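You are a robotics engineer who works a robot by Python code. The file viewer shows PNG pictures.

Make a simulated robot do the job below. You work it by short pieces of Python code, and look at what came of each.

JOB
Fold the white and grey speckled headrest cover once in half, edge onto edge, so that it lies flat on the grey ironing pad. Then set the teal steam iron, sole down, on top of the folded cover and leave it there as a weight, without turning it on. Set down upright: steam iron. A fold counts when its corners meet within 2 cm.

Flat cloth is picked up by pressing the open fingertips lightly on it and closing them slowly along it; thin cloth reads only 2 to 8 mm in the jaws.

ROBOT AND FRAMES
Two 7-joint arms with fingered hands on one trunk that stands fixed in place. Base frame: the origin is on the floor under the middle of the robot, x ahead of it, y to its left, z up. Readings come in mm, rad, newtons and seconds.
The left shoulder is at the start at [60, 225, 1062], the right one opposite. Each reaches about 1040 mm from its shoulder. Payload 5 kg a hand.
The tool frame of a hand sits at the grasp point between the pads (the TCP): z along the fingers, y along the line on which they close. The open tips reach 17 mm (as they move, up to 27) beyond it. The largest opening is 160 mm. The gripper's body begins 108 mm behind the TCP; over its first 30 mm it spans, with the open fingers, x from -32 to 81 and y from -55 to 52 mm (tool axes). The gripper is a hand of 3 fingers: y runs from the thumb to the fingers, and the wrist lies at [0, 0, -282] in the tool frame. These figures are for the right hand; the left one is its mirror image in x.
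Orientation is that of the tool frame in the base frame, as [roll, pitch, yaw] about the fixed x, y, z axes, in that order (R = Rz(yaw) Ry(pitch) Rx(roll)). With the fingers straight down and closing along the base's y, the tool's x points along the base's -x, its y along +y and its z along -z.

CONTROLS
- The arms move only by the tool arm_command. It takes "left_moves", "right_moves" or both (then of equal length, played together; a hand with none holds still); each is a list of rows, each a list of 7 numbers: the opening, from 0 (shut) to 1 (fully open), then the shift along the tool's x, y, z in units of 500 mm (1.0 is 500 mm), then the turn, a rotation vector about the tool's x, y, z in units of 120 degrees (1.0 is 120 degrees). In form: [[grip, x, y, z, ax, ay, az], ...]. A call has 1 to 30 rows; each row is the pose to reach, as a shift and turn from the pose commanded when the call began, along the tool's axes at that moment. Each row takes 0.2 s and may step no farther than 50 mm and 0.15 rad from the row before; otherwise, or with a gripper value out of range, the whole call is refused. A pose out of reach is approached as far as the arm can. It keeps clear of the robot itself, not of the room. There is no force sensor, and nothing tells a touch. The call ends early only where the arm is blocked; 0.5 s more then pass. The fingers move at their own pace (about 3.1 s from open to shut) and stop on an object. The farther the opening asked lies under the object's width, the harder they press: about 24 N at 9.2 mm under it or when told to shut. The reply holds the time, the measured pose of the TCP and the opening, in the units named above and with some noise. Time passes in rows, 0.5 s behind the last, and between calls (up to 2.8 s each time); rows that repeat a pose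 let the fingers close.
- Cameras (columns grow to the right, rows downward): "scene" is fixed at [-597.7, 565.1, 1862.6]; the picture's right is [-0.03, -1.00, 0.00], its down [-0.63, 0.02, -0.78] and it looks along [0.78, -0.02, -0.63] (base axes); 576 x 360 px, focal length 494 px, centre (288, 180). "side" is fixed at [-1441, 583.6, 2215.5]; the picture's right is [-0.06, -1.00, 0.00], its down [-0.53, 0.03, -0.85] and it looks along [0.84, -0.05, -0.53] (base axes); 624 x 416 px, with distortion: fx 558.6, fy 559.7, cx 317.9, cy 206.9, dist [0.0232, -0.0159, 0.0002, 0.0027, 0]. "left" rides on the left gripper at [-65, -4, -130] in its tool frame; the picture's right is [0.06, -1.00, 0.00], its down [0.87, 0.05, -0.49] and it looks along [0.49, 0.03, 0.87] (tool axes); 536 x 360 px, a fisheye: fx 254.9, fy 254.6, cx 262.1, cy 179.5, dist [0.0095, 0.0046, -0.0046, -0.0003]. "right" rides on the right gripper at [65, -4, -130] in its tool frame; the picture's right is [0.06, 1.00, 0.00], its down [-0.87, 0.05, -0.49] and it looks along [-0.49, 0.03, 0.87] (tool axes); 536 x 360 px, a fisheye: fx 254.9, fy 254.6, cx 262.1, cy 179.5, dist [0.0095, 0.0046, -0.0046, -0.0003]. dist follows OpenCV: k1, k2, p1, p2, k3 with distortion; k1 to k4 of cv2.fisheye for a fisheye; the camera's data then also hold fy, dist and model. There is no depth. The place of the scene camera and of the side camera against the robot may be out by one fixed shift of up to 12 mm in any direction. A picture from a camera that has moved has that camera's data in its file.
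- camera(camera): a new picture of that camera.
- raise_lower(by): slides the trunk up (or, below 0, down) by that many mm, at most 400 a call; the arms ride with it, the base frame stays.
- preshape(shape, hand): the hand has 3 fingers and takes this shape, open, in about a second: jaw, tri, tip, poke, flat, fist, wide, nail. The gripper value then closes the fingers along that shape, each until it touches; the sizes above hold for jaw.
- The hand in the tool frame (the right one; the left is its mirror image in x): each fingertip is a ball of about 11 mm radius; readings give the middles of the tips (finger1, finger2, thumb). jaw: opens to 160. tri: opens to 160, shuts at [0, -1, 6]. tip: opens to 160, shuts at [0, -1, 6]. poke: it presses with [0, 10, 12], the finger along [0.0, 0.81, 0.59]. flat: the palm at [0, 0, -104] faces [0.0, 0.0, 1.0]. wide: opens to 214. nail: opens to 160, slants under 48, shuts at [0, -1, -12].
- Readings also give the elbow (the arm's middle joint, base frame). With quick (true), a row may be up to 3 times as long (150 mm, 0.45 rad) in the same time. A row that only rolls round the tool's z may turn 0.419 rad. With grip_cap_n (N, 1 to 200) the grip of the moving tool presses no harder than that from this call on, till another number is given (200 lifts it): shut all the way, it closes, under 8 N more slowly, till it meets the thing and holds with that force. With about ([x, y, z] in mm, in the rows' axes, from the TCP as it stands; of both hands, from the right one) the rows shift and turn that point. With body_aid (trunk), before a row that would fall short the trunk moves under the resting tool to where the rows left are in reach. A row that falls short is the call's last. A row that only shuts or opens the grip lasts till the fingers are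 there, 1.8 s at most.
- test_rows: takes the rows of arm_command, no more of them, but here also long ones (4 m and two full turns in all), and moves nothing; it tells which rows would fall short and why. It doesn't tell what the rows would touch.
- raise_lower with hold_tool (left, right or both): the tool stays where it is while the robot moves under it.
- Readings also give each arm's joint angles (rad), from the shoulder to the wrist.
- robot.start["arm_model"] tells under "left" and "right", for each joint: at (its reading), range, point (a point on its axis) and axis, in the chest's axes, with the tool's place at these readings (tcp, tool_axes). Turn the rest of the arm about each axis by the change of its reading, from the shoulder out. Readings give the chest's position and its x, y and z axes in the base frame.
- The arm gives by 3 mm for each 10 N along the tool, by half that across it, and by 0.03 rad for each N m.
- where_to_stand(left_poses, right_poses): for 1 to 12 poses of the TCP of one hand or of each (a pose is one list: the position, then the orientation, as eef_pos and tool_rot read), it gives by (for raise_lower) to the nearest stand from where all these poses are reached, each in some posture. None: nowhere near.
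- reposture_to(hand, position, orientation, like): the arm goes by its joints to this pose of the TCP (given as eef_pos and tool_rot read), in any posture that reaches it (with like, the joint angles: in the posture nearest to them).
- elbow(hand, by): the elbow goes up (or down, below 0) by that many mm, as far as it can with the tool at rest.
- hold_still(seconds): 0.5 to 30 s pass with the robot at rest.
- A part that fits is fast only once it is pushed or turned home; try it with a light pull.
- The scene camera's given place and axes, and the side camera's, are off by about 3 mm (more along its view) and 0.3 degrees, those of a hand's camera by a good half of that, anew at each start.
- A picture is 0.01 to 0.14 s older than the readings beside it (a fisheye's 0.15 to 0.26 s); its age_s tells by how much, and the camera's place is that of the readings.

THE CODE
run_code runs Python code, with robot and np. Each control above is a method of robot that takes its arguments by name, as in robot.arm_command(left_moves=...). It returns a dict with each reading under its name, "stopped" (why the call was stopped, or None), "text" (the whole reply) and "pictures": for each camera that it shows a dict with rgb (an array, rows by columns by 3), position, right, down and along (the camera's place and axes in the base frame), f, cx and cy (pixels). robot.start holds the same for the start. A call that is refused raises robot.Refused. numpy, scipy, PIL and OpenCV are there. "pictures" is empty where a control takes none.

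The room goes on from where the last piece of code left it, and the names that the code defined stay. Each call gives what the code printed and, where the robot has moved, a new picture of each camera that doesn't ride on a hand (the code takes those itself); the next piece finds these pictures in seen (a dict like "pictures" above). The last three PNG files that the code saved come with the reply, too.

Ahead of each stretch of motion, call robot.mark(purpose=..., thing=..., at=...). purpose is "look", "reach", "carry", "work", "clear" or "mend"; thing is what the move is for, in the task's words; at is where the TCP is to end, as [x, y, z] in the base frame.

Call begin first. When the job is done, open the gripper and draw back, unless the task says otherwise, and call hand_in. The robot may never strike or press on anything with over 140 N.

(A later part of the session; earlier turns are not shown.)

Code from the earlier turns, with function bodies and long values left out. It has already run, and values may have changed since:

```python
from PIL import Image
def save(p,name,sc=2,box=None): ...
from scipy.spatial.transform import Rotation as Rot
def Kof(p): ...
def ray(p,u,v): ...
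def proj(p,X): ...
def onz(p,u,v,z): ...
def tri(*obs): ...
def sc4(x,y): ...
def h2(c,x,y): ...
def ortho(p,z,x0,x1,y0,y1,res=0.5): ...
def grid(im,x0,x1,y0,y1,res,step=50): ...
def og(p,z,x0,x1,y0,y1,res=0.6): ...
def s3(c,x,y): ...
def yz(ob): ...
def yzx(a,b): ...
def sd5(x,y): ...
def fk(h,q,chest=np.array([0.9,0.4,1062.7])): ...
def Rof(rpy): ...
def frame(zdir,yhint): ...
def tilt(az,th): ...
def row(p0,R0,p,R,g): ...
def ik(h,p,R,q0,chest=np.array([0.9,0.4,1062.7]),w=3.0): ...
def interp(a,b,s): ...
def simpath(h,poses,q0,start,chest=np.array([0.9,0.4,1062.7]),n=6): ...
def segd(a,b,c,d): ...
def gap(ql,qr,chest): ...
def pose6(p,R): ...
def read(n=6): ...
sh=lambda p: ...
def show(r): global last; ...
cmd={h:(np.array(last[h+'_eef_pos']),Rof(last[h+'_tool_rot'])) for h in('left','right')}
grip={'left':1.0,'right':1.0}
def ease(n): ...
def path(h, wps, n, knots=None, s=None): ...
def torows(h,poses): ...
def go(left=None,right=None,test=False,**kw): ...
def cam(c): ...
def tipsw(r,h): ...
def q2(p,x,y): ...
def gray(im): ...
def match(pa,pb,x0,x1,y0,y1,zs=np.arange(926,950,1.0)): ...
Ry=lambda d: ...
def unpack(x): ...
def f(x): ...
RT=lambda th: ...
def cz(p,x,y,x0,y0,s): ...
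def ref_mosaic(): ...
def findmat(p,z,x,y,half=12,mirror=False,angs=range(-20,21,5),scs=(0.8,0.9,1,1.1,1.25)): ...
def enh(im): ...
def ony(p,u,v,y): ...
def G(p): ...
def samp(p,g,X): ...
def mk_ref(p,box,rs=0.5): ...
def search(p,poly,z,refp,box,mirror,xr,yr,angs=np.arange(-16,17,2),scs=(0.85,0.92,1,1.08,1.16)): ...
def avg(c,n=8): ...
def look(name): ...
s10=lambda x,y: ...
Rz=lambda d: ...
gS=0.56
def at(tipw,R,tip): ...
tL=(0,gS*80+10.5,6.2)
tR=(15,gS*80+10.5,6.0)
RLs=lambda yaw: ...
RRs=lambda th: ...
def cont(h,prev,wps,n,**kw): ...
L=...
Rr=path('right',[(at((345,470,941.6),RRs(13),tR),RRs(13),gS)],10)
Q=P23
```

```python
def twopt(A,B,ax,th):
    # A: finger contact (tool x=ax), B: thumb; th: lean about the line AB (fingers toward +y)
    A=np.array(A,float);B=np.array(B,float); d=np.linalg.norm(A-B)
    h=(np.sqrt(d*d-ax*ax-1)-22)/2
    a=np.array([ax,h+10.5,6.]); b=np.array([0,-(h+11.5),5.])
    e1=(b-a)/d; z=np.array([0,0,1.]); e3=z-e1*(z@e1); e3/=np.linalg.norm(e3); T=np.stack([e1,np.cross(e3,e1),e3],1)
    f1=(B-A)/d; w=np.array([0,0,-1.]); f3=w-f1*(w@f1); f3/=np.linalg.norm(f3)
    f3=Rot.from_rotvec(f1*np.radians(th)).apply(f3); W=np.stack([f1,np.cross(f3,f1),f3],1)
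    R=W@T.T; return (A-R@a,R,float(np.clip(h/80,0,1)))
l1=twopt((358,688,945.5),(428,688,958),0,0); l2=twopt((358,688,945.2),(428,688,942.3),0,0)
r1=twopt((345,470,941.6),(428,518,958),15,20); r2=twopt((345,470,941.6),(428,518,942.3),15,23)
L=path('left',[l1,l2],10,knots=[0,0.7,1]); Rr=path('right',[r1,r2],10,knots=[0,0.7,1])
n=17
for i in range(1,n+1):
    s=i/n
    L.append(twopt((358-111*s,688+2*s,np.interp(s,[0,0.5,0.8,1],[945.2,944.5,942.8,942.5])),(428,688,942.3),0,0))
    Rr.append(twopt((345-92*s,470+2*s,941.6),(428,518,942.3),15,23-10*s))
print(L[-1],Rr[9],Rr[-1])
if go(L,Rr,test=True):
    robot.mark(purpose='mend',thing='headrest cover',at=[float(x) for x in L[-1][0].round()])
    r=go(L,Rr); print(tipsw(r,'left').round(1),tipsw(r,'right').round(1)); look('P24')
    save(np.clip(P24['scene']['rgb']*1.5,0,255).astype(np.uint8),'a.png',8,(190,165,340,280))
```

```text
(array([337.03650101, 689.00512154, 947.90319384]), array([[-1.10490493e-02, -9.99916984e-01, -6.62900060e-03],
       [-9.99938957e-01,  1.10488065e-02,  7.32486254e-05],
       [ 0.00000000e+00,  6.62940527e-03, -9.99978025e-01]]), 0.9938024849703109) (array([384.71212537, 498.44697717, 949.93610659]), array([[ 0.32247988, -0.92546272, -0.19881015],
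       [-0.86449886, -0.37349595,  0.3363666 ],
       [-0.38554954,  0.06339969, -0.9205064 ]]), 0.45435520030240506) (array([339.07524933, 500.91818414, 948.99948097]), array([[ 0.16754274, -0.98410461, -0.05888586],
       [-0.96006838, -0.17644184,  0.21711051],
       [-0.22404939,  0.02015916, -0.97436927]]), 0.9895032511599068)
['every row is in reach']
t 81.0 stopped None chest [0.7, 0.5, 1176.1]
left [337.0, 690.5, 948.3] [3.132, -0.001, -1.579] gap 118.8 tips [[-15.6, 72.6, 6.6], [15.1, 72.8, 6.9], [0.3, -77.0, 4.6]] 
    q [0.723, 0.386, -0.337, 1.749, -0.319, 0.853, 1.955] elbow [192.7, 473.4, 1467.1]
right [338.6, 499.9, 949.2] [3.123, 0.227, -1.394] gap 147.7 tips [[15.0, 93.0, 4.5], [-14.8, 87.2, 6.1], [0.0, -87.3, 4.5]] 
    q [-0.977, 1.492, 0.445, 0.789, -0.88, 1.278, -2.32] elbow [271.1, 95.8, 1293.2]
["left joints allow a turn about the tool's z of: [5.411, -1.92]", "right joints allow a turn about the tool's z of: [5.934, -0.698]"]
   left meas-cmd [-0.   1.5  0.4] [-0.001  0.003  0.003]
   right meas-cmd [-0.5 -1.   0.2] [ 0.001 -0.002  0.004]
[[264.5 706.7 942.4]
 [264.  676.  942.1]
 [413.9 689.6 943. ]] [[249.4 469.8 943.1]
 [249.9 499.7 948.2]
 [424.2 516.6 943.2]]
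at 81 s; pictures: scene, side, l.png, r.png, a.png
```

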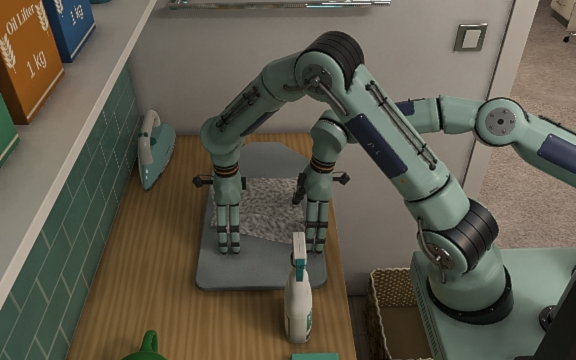

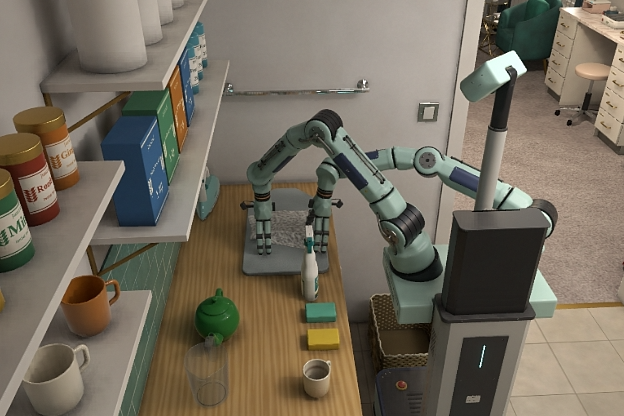

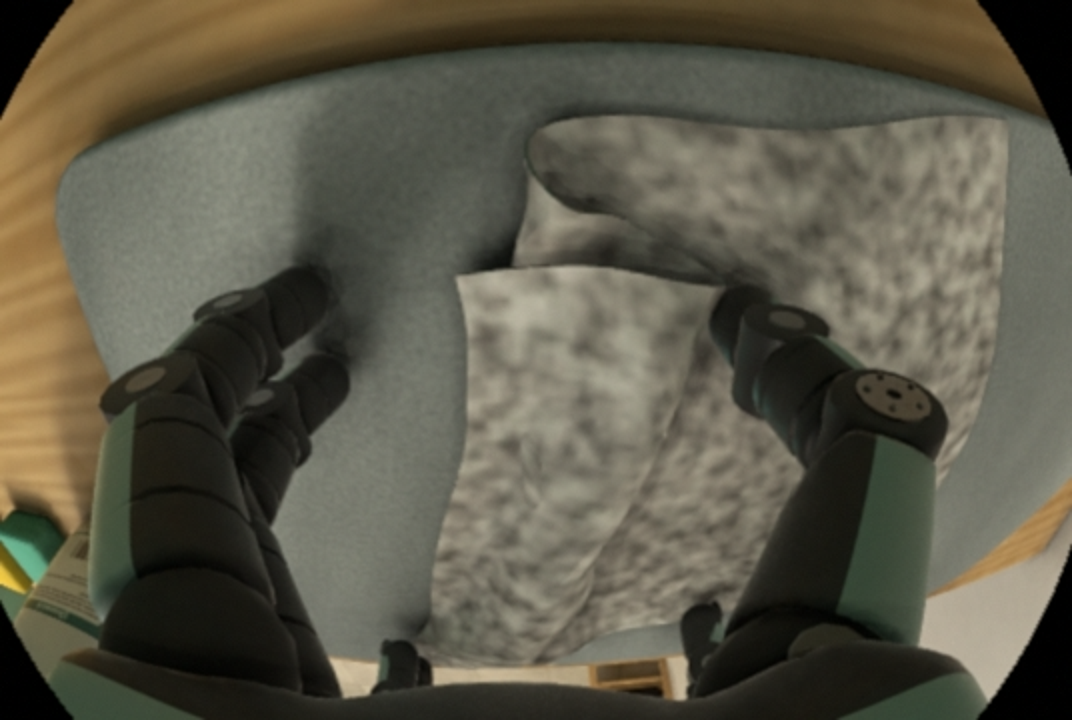

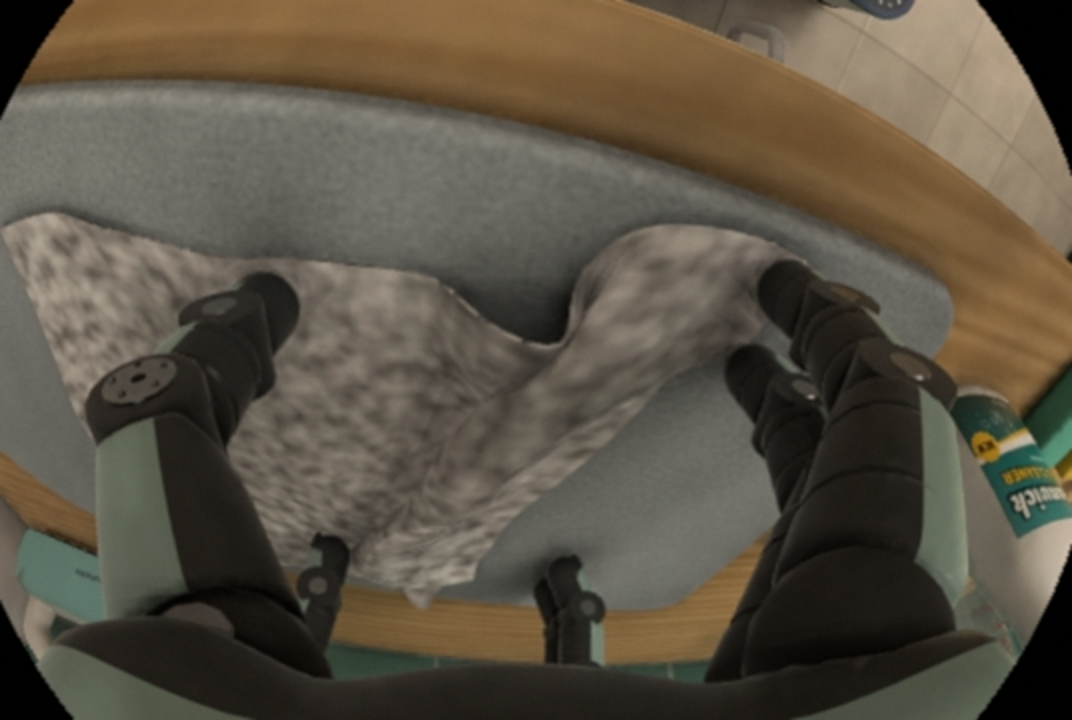

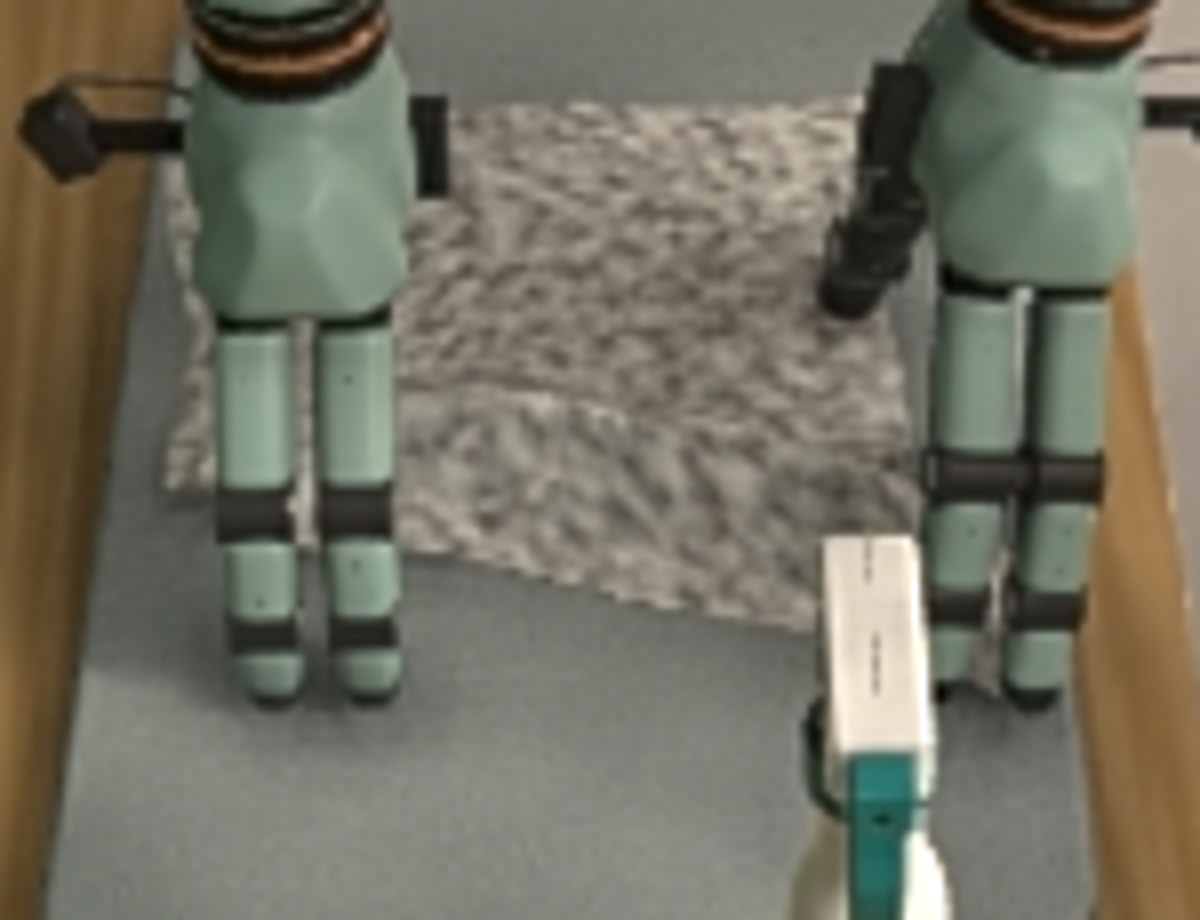

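```python
Q={c:cam(c) for c in('left','right')}; Q['scene']=avg('scene'); P25=Q
print('FL',onz(*q2(Q['left'],1007,122),932.5),'NL',onz(*q2(Q['left'],457,277),935),onz(*q2(Q['left'],457,277),945),tri(q2(Q['left'],457,277),q2(Q['right'],475,580)))
Image.fromarray(np.vstack([og(Q['right'],936,220,580,430,780,0.5),og(Q['left'],936,220,580,430,780,0.5)])).save('a.png')
save(Q['left'],'l.png')
```

```text
FL [521.33591396 763.11882071 932.5       ] NL [317.12223596 705.1527655  935.        ] [318.87923275 708.72200727 945.        ] (array([319.5, 706.1, 936.8]), [2.0, 2.0])
at 82 s; pictures: a.png, l.png
```

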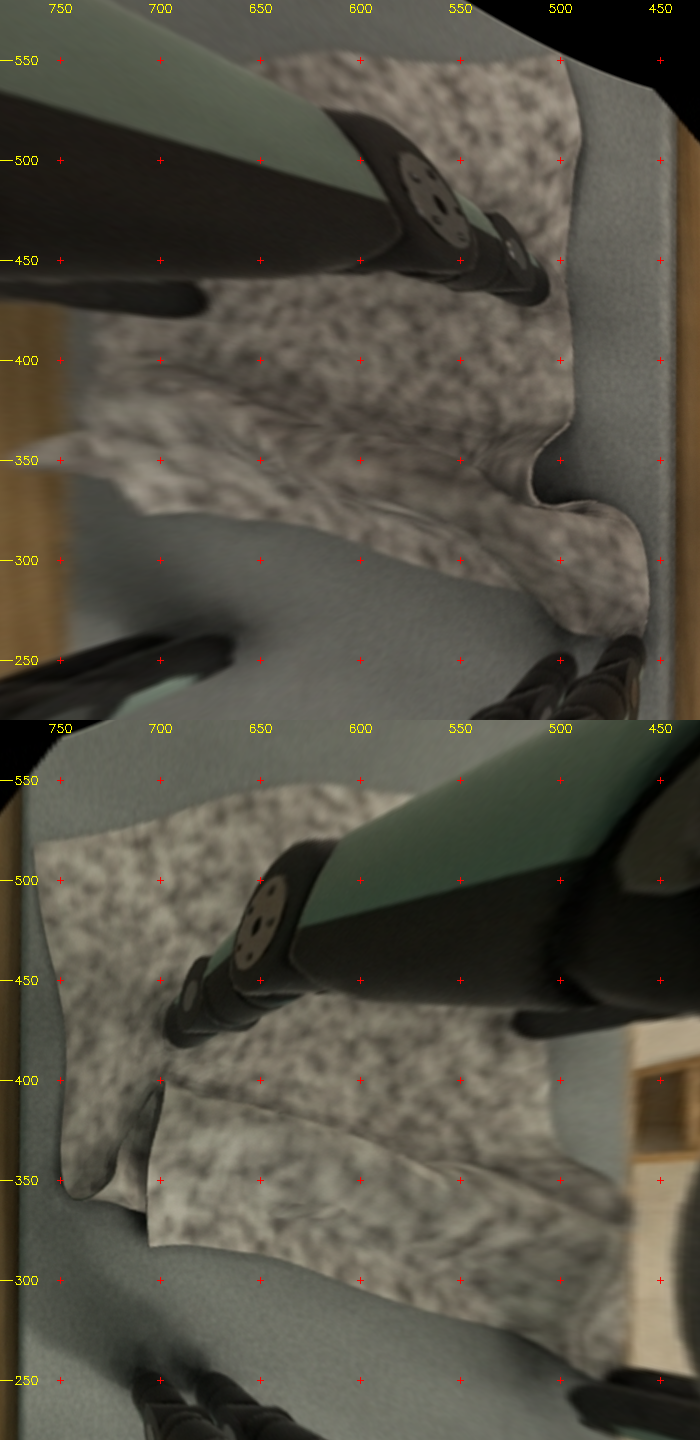

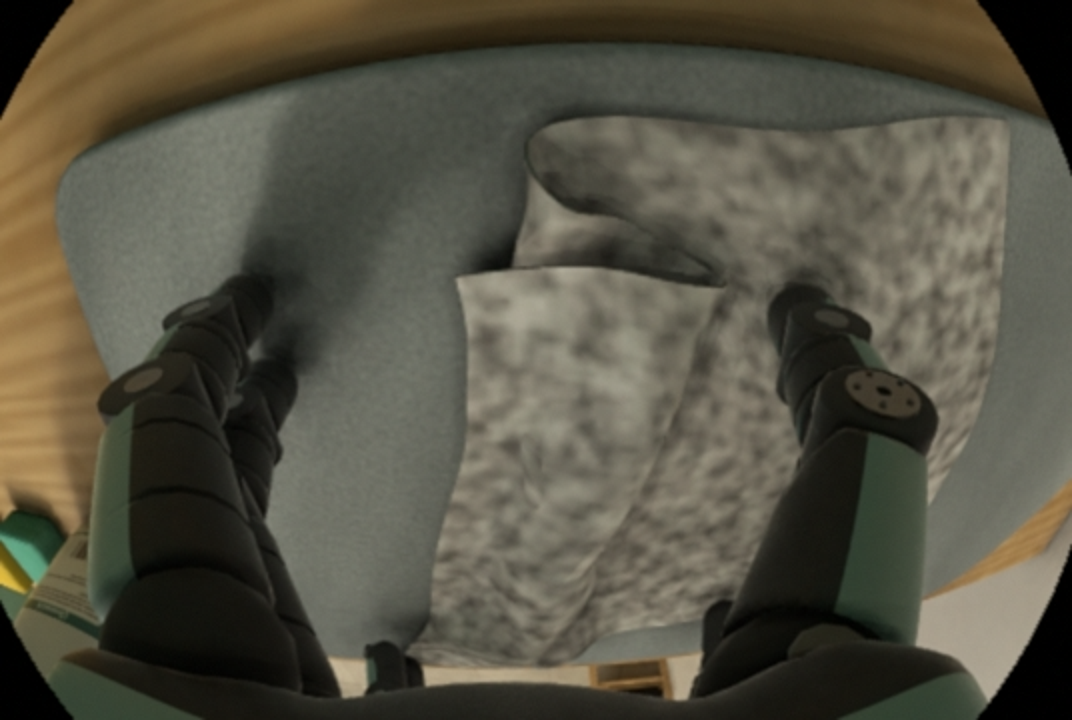

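```python
l0=twopt((250,689,955),(428,690,950),0,0)
l1=twopt((327,684,962),(422,692,952),0,0)
a=[(l0[0],l0[1],0.56)]+[(l1[0],l1[1],l1[2])]
L=path('left',[l0,l1],8,knots=[0,0.3,1])
L=[(p,R,l1[2] if i>0 else 0.99) for i,(p,R,_) in enumerate(L)]
L+=[L[-1]]
l2=twopt((326,684,940.5),(422,692,940.8),0,0)
L=cont('left',L,[l2],5)
if go(L,None,test=True):
    robot.mark(purpose='mend',thing='headrest cover',at=[float(x) for x in L[-1][0].round()])
    r=go(L,None); print(tipsw(r,'left').round(1)); look('P26')
    save(np.clip(P26['scene']['rgb']*1.5,0,255).astype(np.uint8),'a.png',8,(190,165,340,280))
```

```text
['every row is in reach']
t 84.8 stopped None chest [0.6, 0.1, 1176.1]
left [373.2, 687.7, 948.5] [3.133, -0.001, -1.491] gap 73.5 tips [[-15.1, 46.6, 6.0], [14.7, 46.8, 5.6], [0.2, -49.4, 5.5]] 
    q [0.679, 0.433, -0.328, 1.677, -0.337, 0.901, 2.089] elbow [207.9, 474.7, 1459.5]
right [339.0, 499.8, 949.6] [3.121, 0.228, -1.394] gap 157.3 tips [[15.2, 90.0, 5.4], [-15.4, 90.3, 6.1], [-0.4, -91.3, 4.3]] 
    q [-0.977, 1.496, 0.445, 0.782, -0.88, 1.285, -2.327] elbow [270.3, 98.6, 1292.4]
["left joints allow a turn about the tool's z of: [5.585, -1.745]"]
   left meas-cmd [-0.3 -0.3  2.3] [-0.001  0.001 -0.003]
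   right meas-cmd [-0.1 -1.1  0.6] [0.002 0.    0.004]
[[325.5 699.  942.9]
 [327.7 669.3 943.3]
 [422.4 691.4 942.6]]
at 85 s; pictures: scene, side, l.png, r.png, a.png
```

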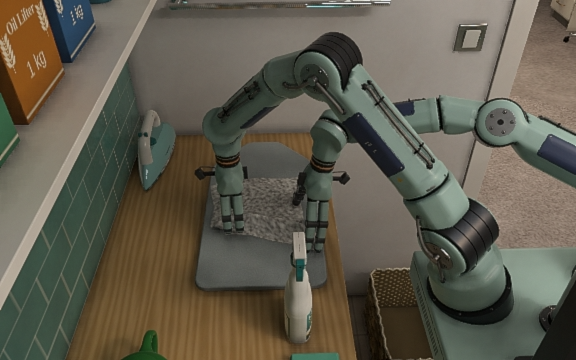

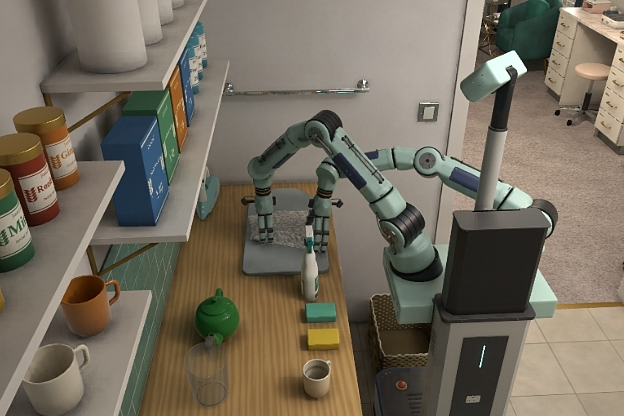

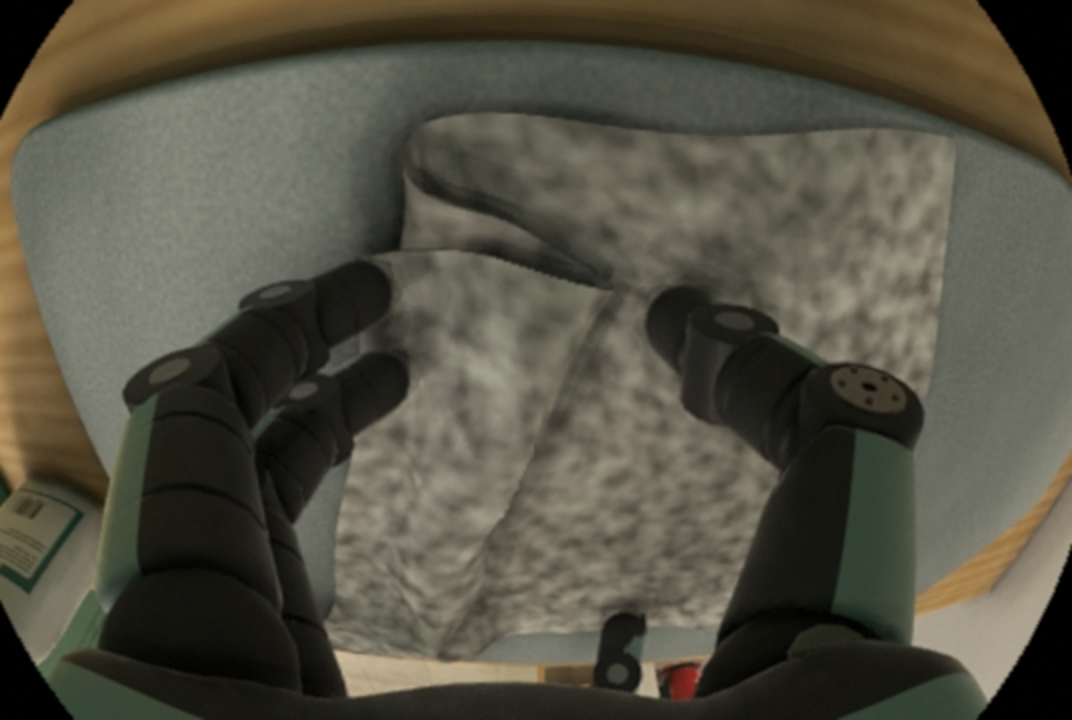

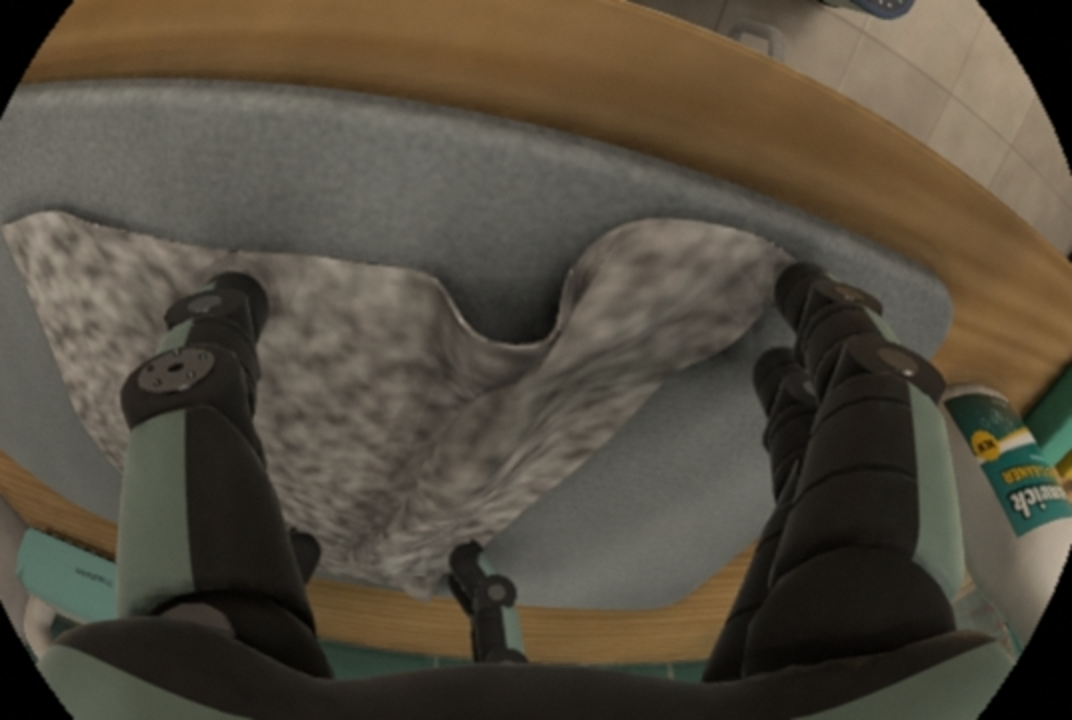

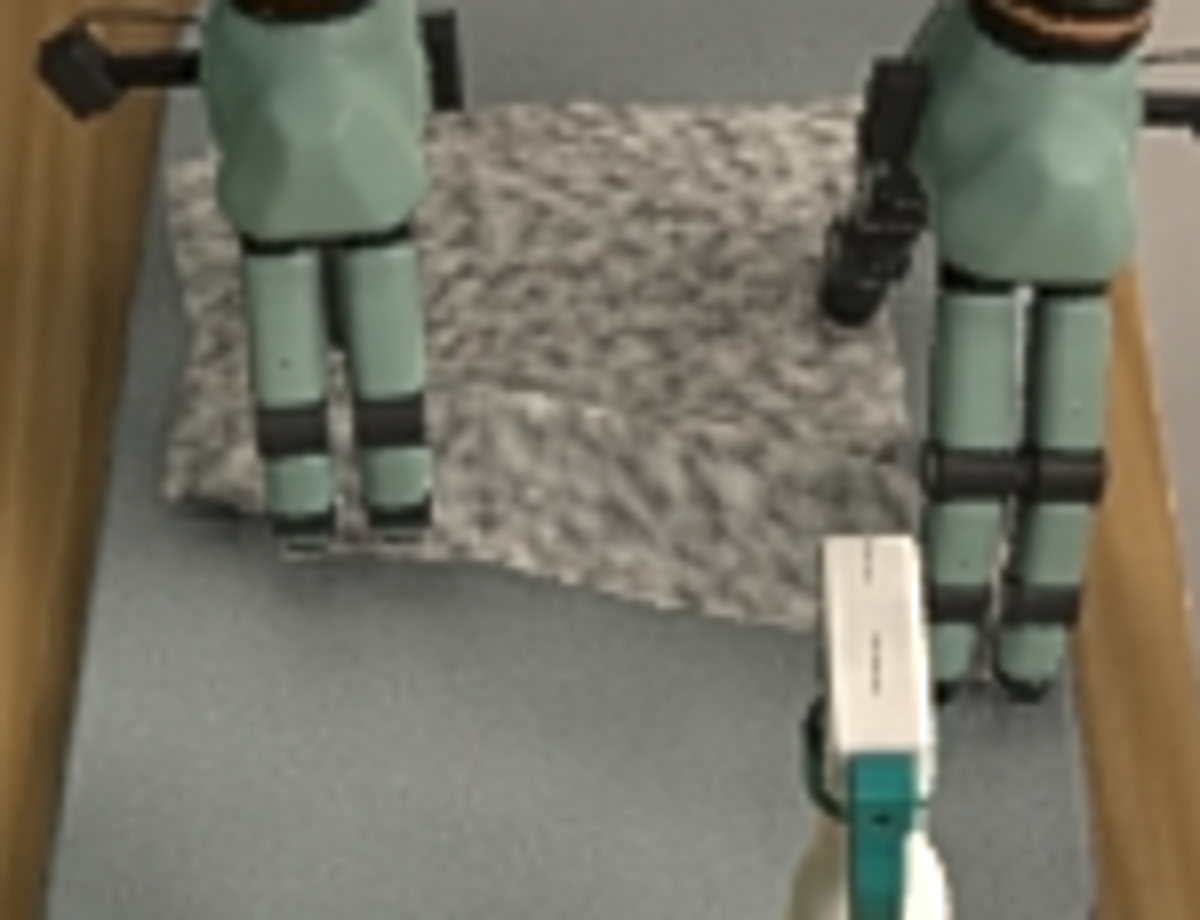

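```python
n=21
L=[twopt((326-84*i/n,684+2*i/n,940.5),(422,692,940.8),0,0) for i in range(1,n+1)]
if go(L,None,test=True):
    robot.mark(purpose='mend',thing='headrest cover',at=[float(x) for x in L[-1][0].round()])
    r=go(L,None); print(tipsw(r,'left').round(1)); look('P27')
    save(np.clip(P27['scene']['rgb']*1.5,0,255).astype(np.uint8),'a.png',8,(190,165,340,280))
```

```text
['every row is in reach']
t 89.5 stopped None chest [0.5, 0.3, 1176.0]
left [332.2, 689.4, 948.3] [3.137, -0.004, -1.539] gap 158.6 tips [[-15.0, 91.1, 6.6], [15.4, 90.7, 6.2], [-0.1, -91.0, 4.8]] 
    q [0.74, 0.379, -0.326, 1.761, -0.312, 0.845, 1.984] elbow [185.1, 472.1, 1470.6]
right [338.7, 500.0, 949.7] [3.121, 0.228, -1.394] gap 157.6 tips [[14.8, 89.2, 6.1], [-15.4, 90.3, 6.1], [-0.4, -91.3, 4.3]] 
    q [-0.977, 1.496, 0.445, 0.78, -0.88, 1.286, -2.327] elbow [270.3, 98.6, 1292.4]
["left joints allow a turn about the tool's z of: [5.411, -1.92]"]
   left meas-cmd [0.7 0.4 2.1] [-0.004  0.001 -0.002]
   right meas-cmd [-0.4 -0.9  0.7] [0.002 0.    0.004]
[[240.6 701.5 942.1]
 [242.  671.1 942.6]
 [423.1 692.4 943.1]]
at 89 s; pictures: scene, side, l.png, r.png, a.png
```

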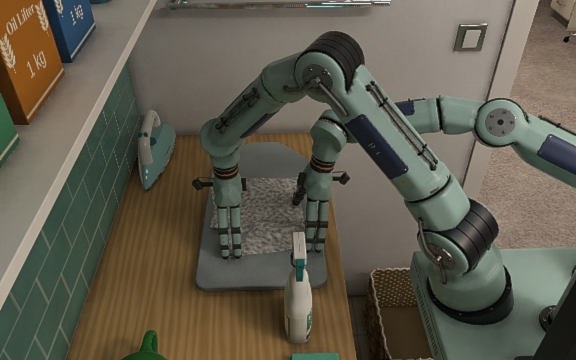

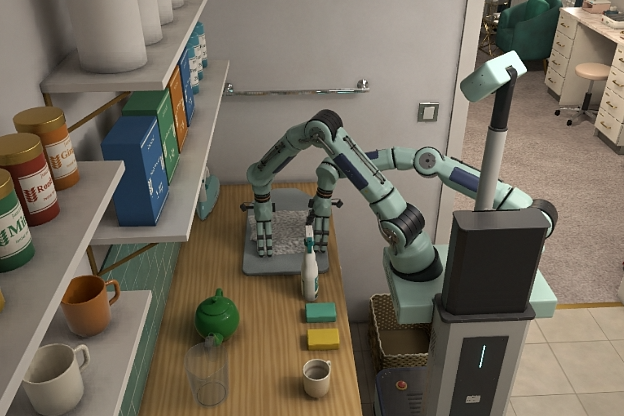

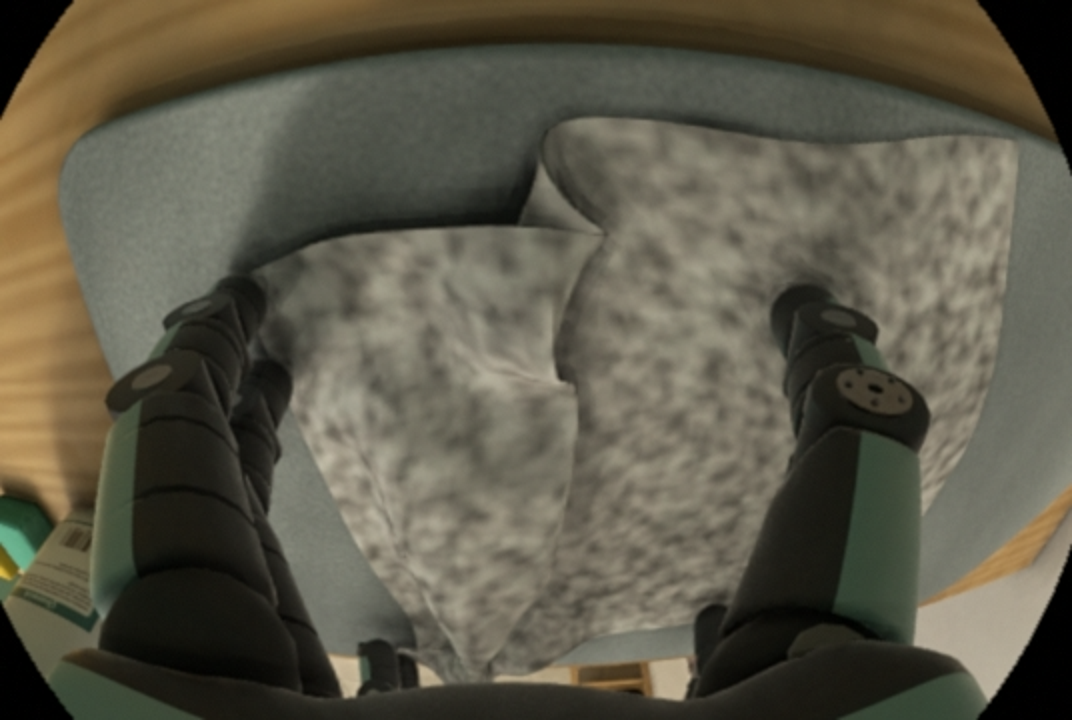

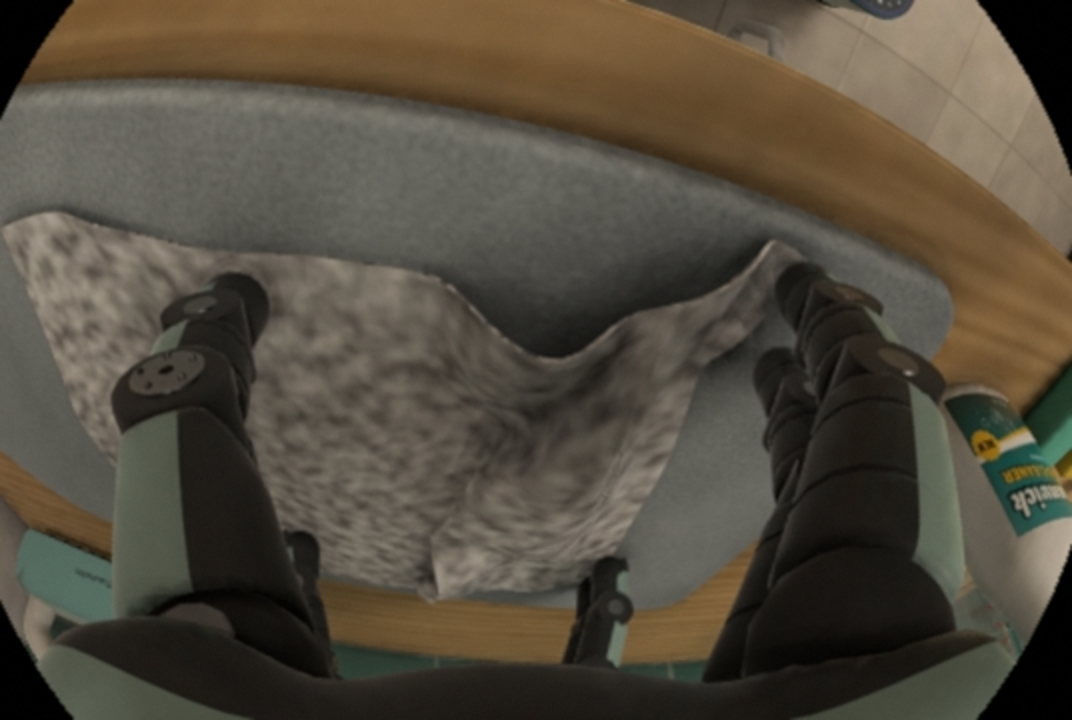

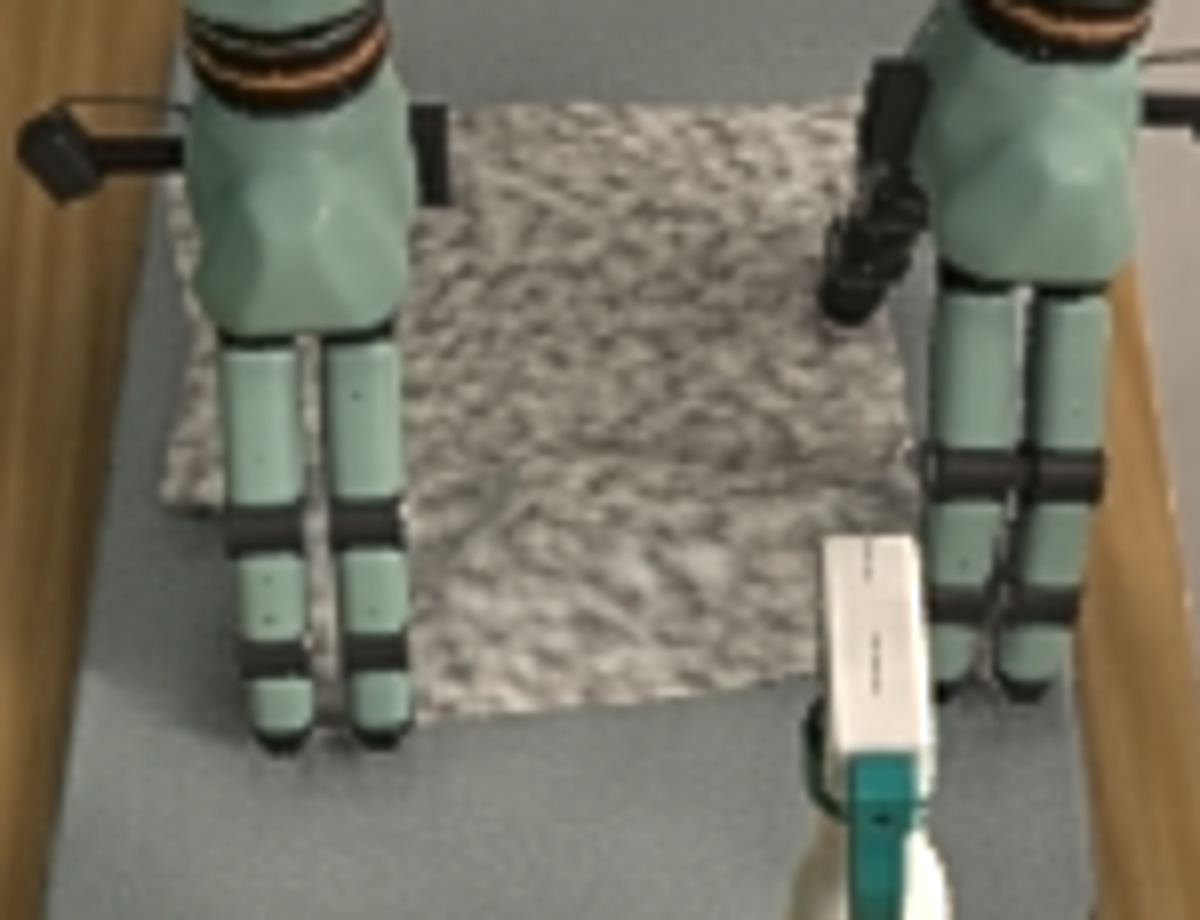

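```python
n=14
L=[]
for i in range(1,n+1):
    s=max(0,(i-1)/(n-1))
    L.append(twopt((242,686,941.0),(422-117*s,692-4*s,np.interp(i,[0,2,8,14],[941,960,965,958])),0,0))
Rr=path('right',[twopt((250,472,965),(428,518,965),15,13),(np.array([285,490,990.]),RT(7),0.275)],n,knots=[0,0.2,1])
Rr=[(p,R,grip['right'] if i<1 else 0.275) for i,(p,R,_) in enumerate(Rr)]
if go(L,Rr,test=True):
    robot.mark(purpose='mend',thing='headrest cover',at=[float(x) for x in L[-1][0].round()])
    r=go(L,Rr); print(tipsw(r,'left').round(1)); look('P28')
    save(np.clip(P28['scene']['rgb']*1.5,0,255).astype(np.uint8),'a.png',8,(190,165,340,280))
```

```text
['every row is in reach']
t 93.0 stopped None chest [0.8, 0.6, 1175.9]
left [270.7, 687.4, 955.3] [-2.891, -0.002, -1.542] gap 35.5 tips [[-14.8, 23.8, 5.1], [14.9, 25.8, 4.1], [-0.1, -22.0, 1.8]] 
    q [1.093, 0.232, -0.169, 1.967, 0.157, 0.641, 1.471] elbow [115.4, 467.2, 1492.2]
right [285.1, 489.5, 989.2] [3.137, 0.123, -1.571] gap 44.9 tips [[14.4, 32.6, 5.6], [-15.8, 33.4, 6.4], [0.6, -33.9, 3.0]] 
    q [-1.105, 1.41, 0.374, 0.836, -0.885, 1.403, -2.084] elbow [229.2, 108.6, 1329.2]
["left joints allow a turn about the tool's z of: [5.411, -2.094]", "right joints allow a turn about the tool's z of: [5.585, -0.873]"]
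   left meas-cmd [-1.   0.5  0.6] [-0.002 -0.003 -0.003]
   right meas-cmd [ 0.1 -0.5 -0.8] [0.001 0.005 0.   ]
[[248.5 701.5 944.4]
 [247.2 671.8 945. ]
 [292.4 688.1 959. ]]
at 93 s; pictures: scene, side, l.png, r.png, a.png
```

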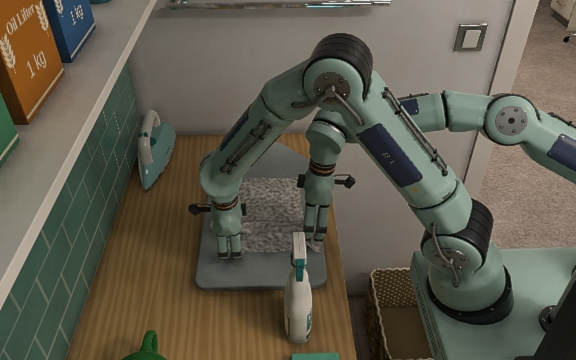

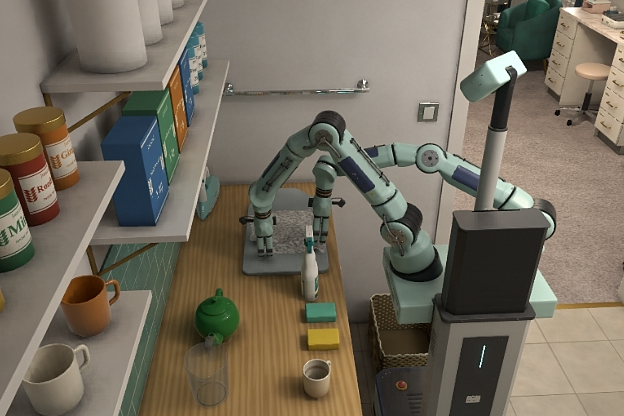

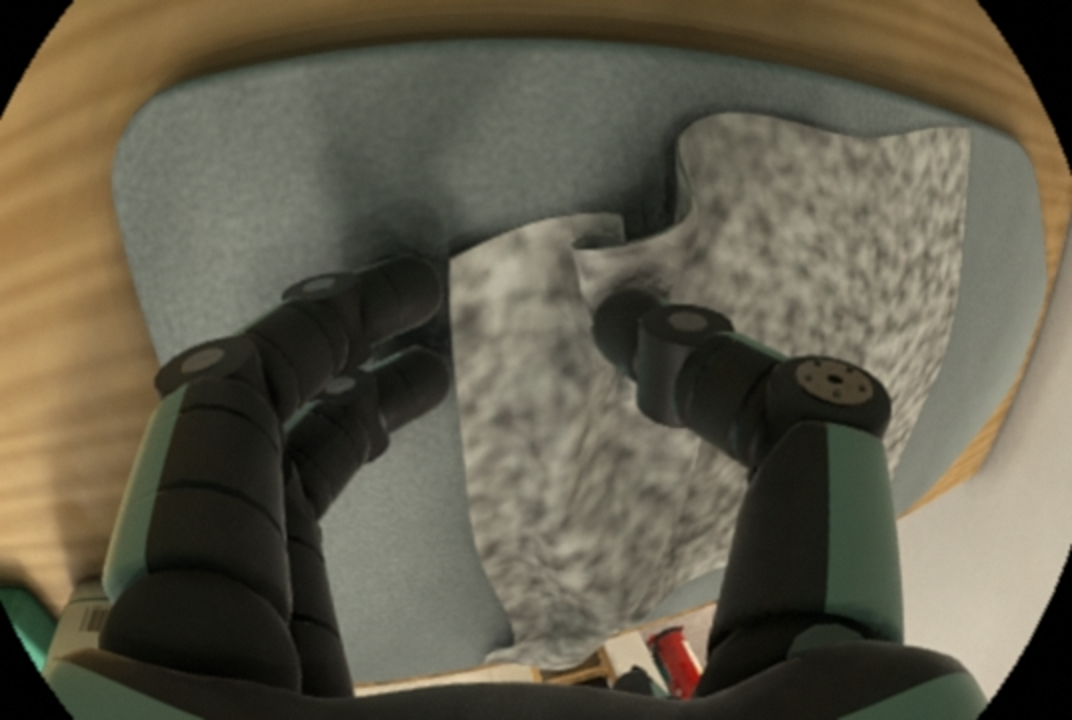

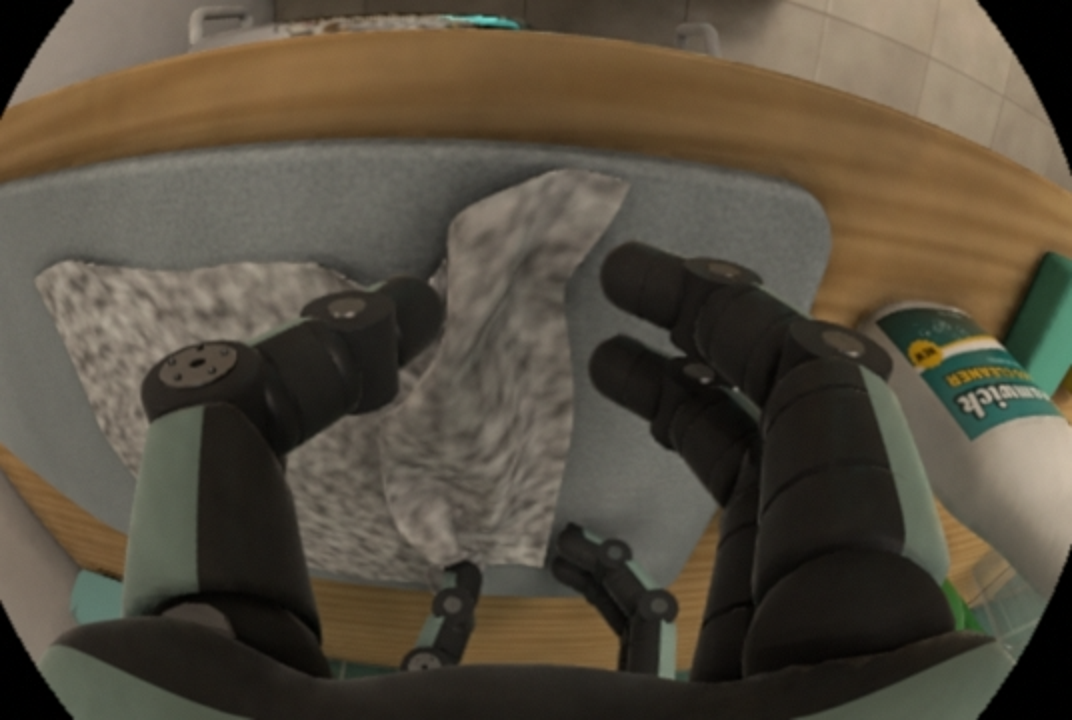

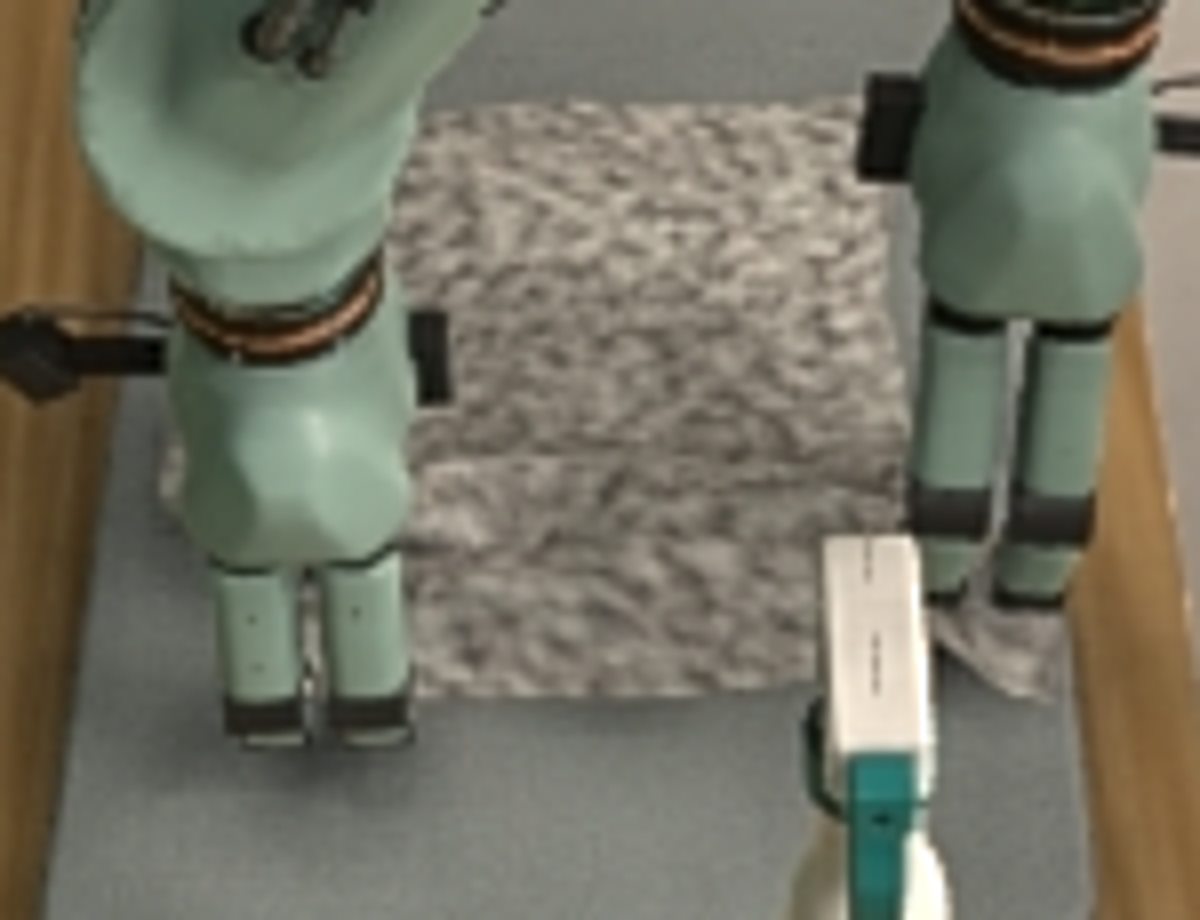

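```python
Q={c:cam(c) for c in('left','right')}; Q['scene']=avg('scene'); P29=Q
Image.fromarray(np.vstack([og(Q['right'],934,210,580,430,780,0.5),og(Q['left'],934,210,580,430,780,0.5)])).save('a.png')
save(Q['left'],'l.png',5,(200,40,420,250)); save(Q['right'],'r.png',5,(130,70,340,300))
```

```text
at 94 s; pictures: a.png, l.png, r.png
```

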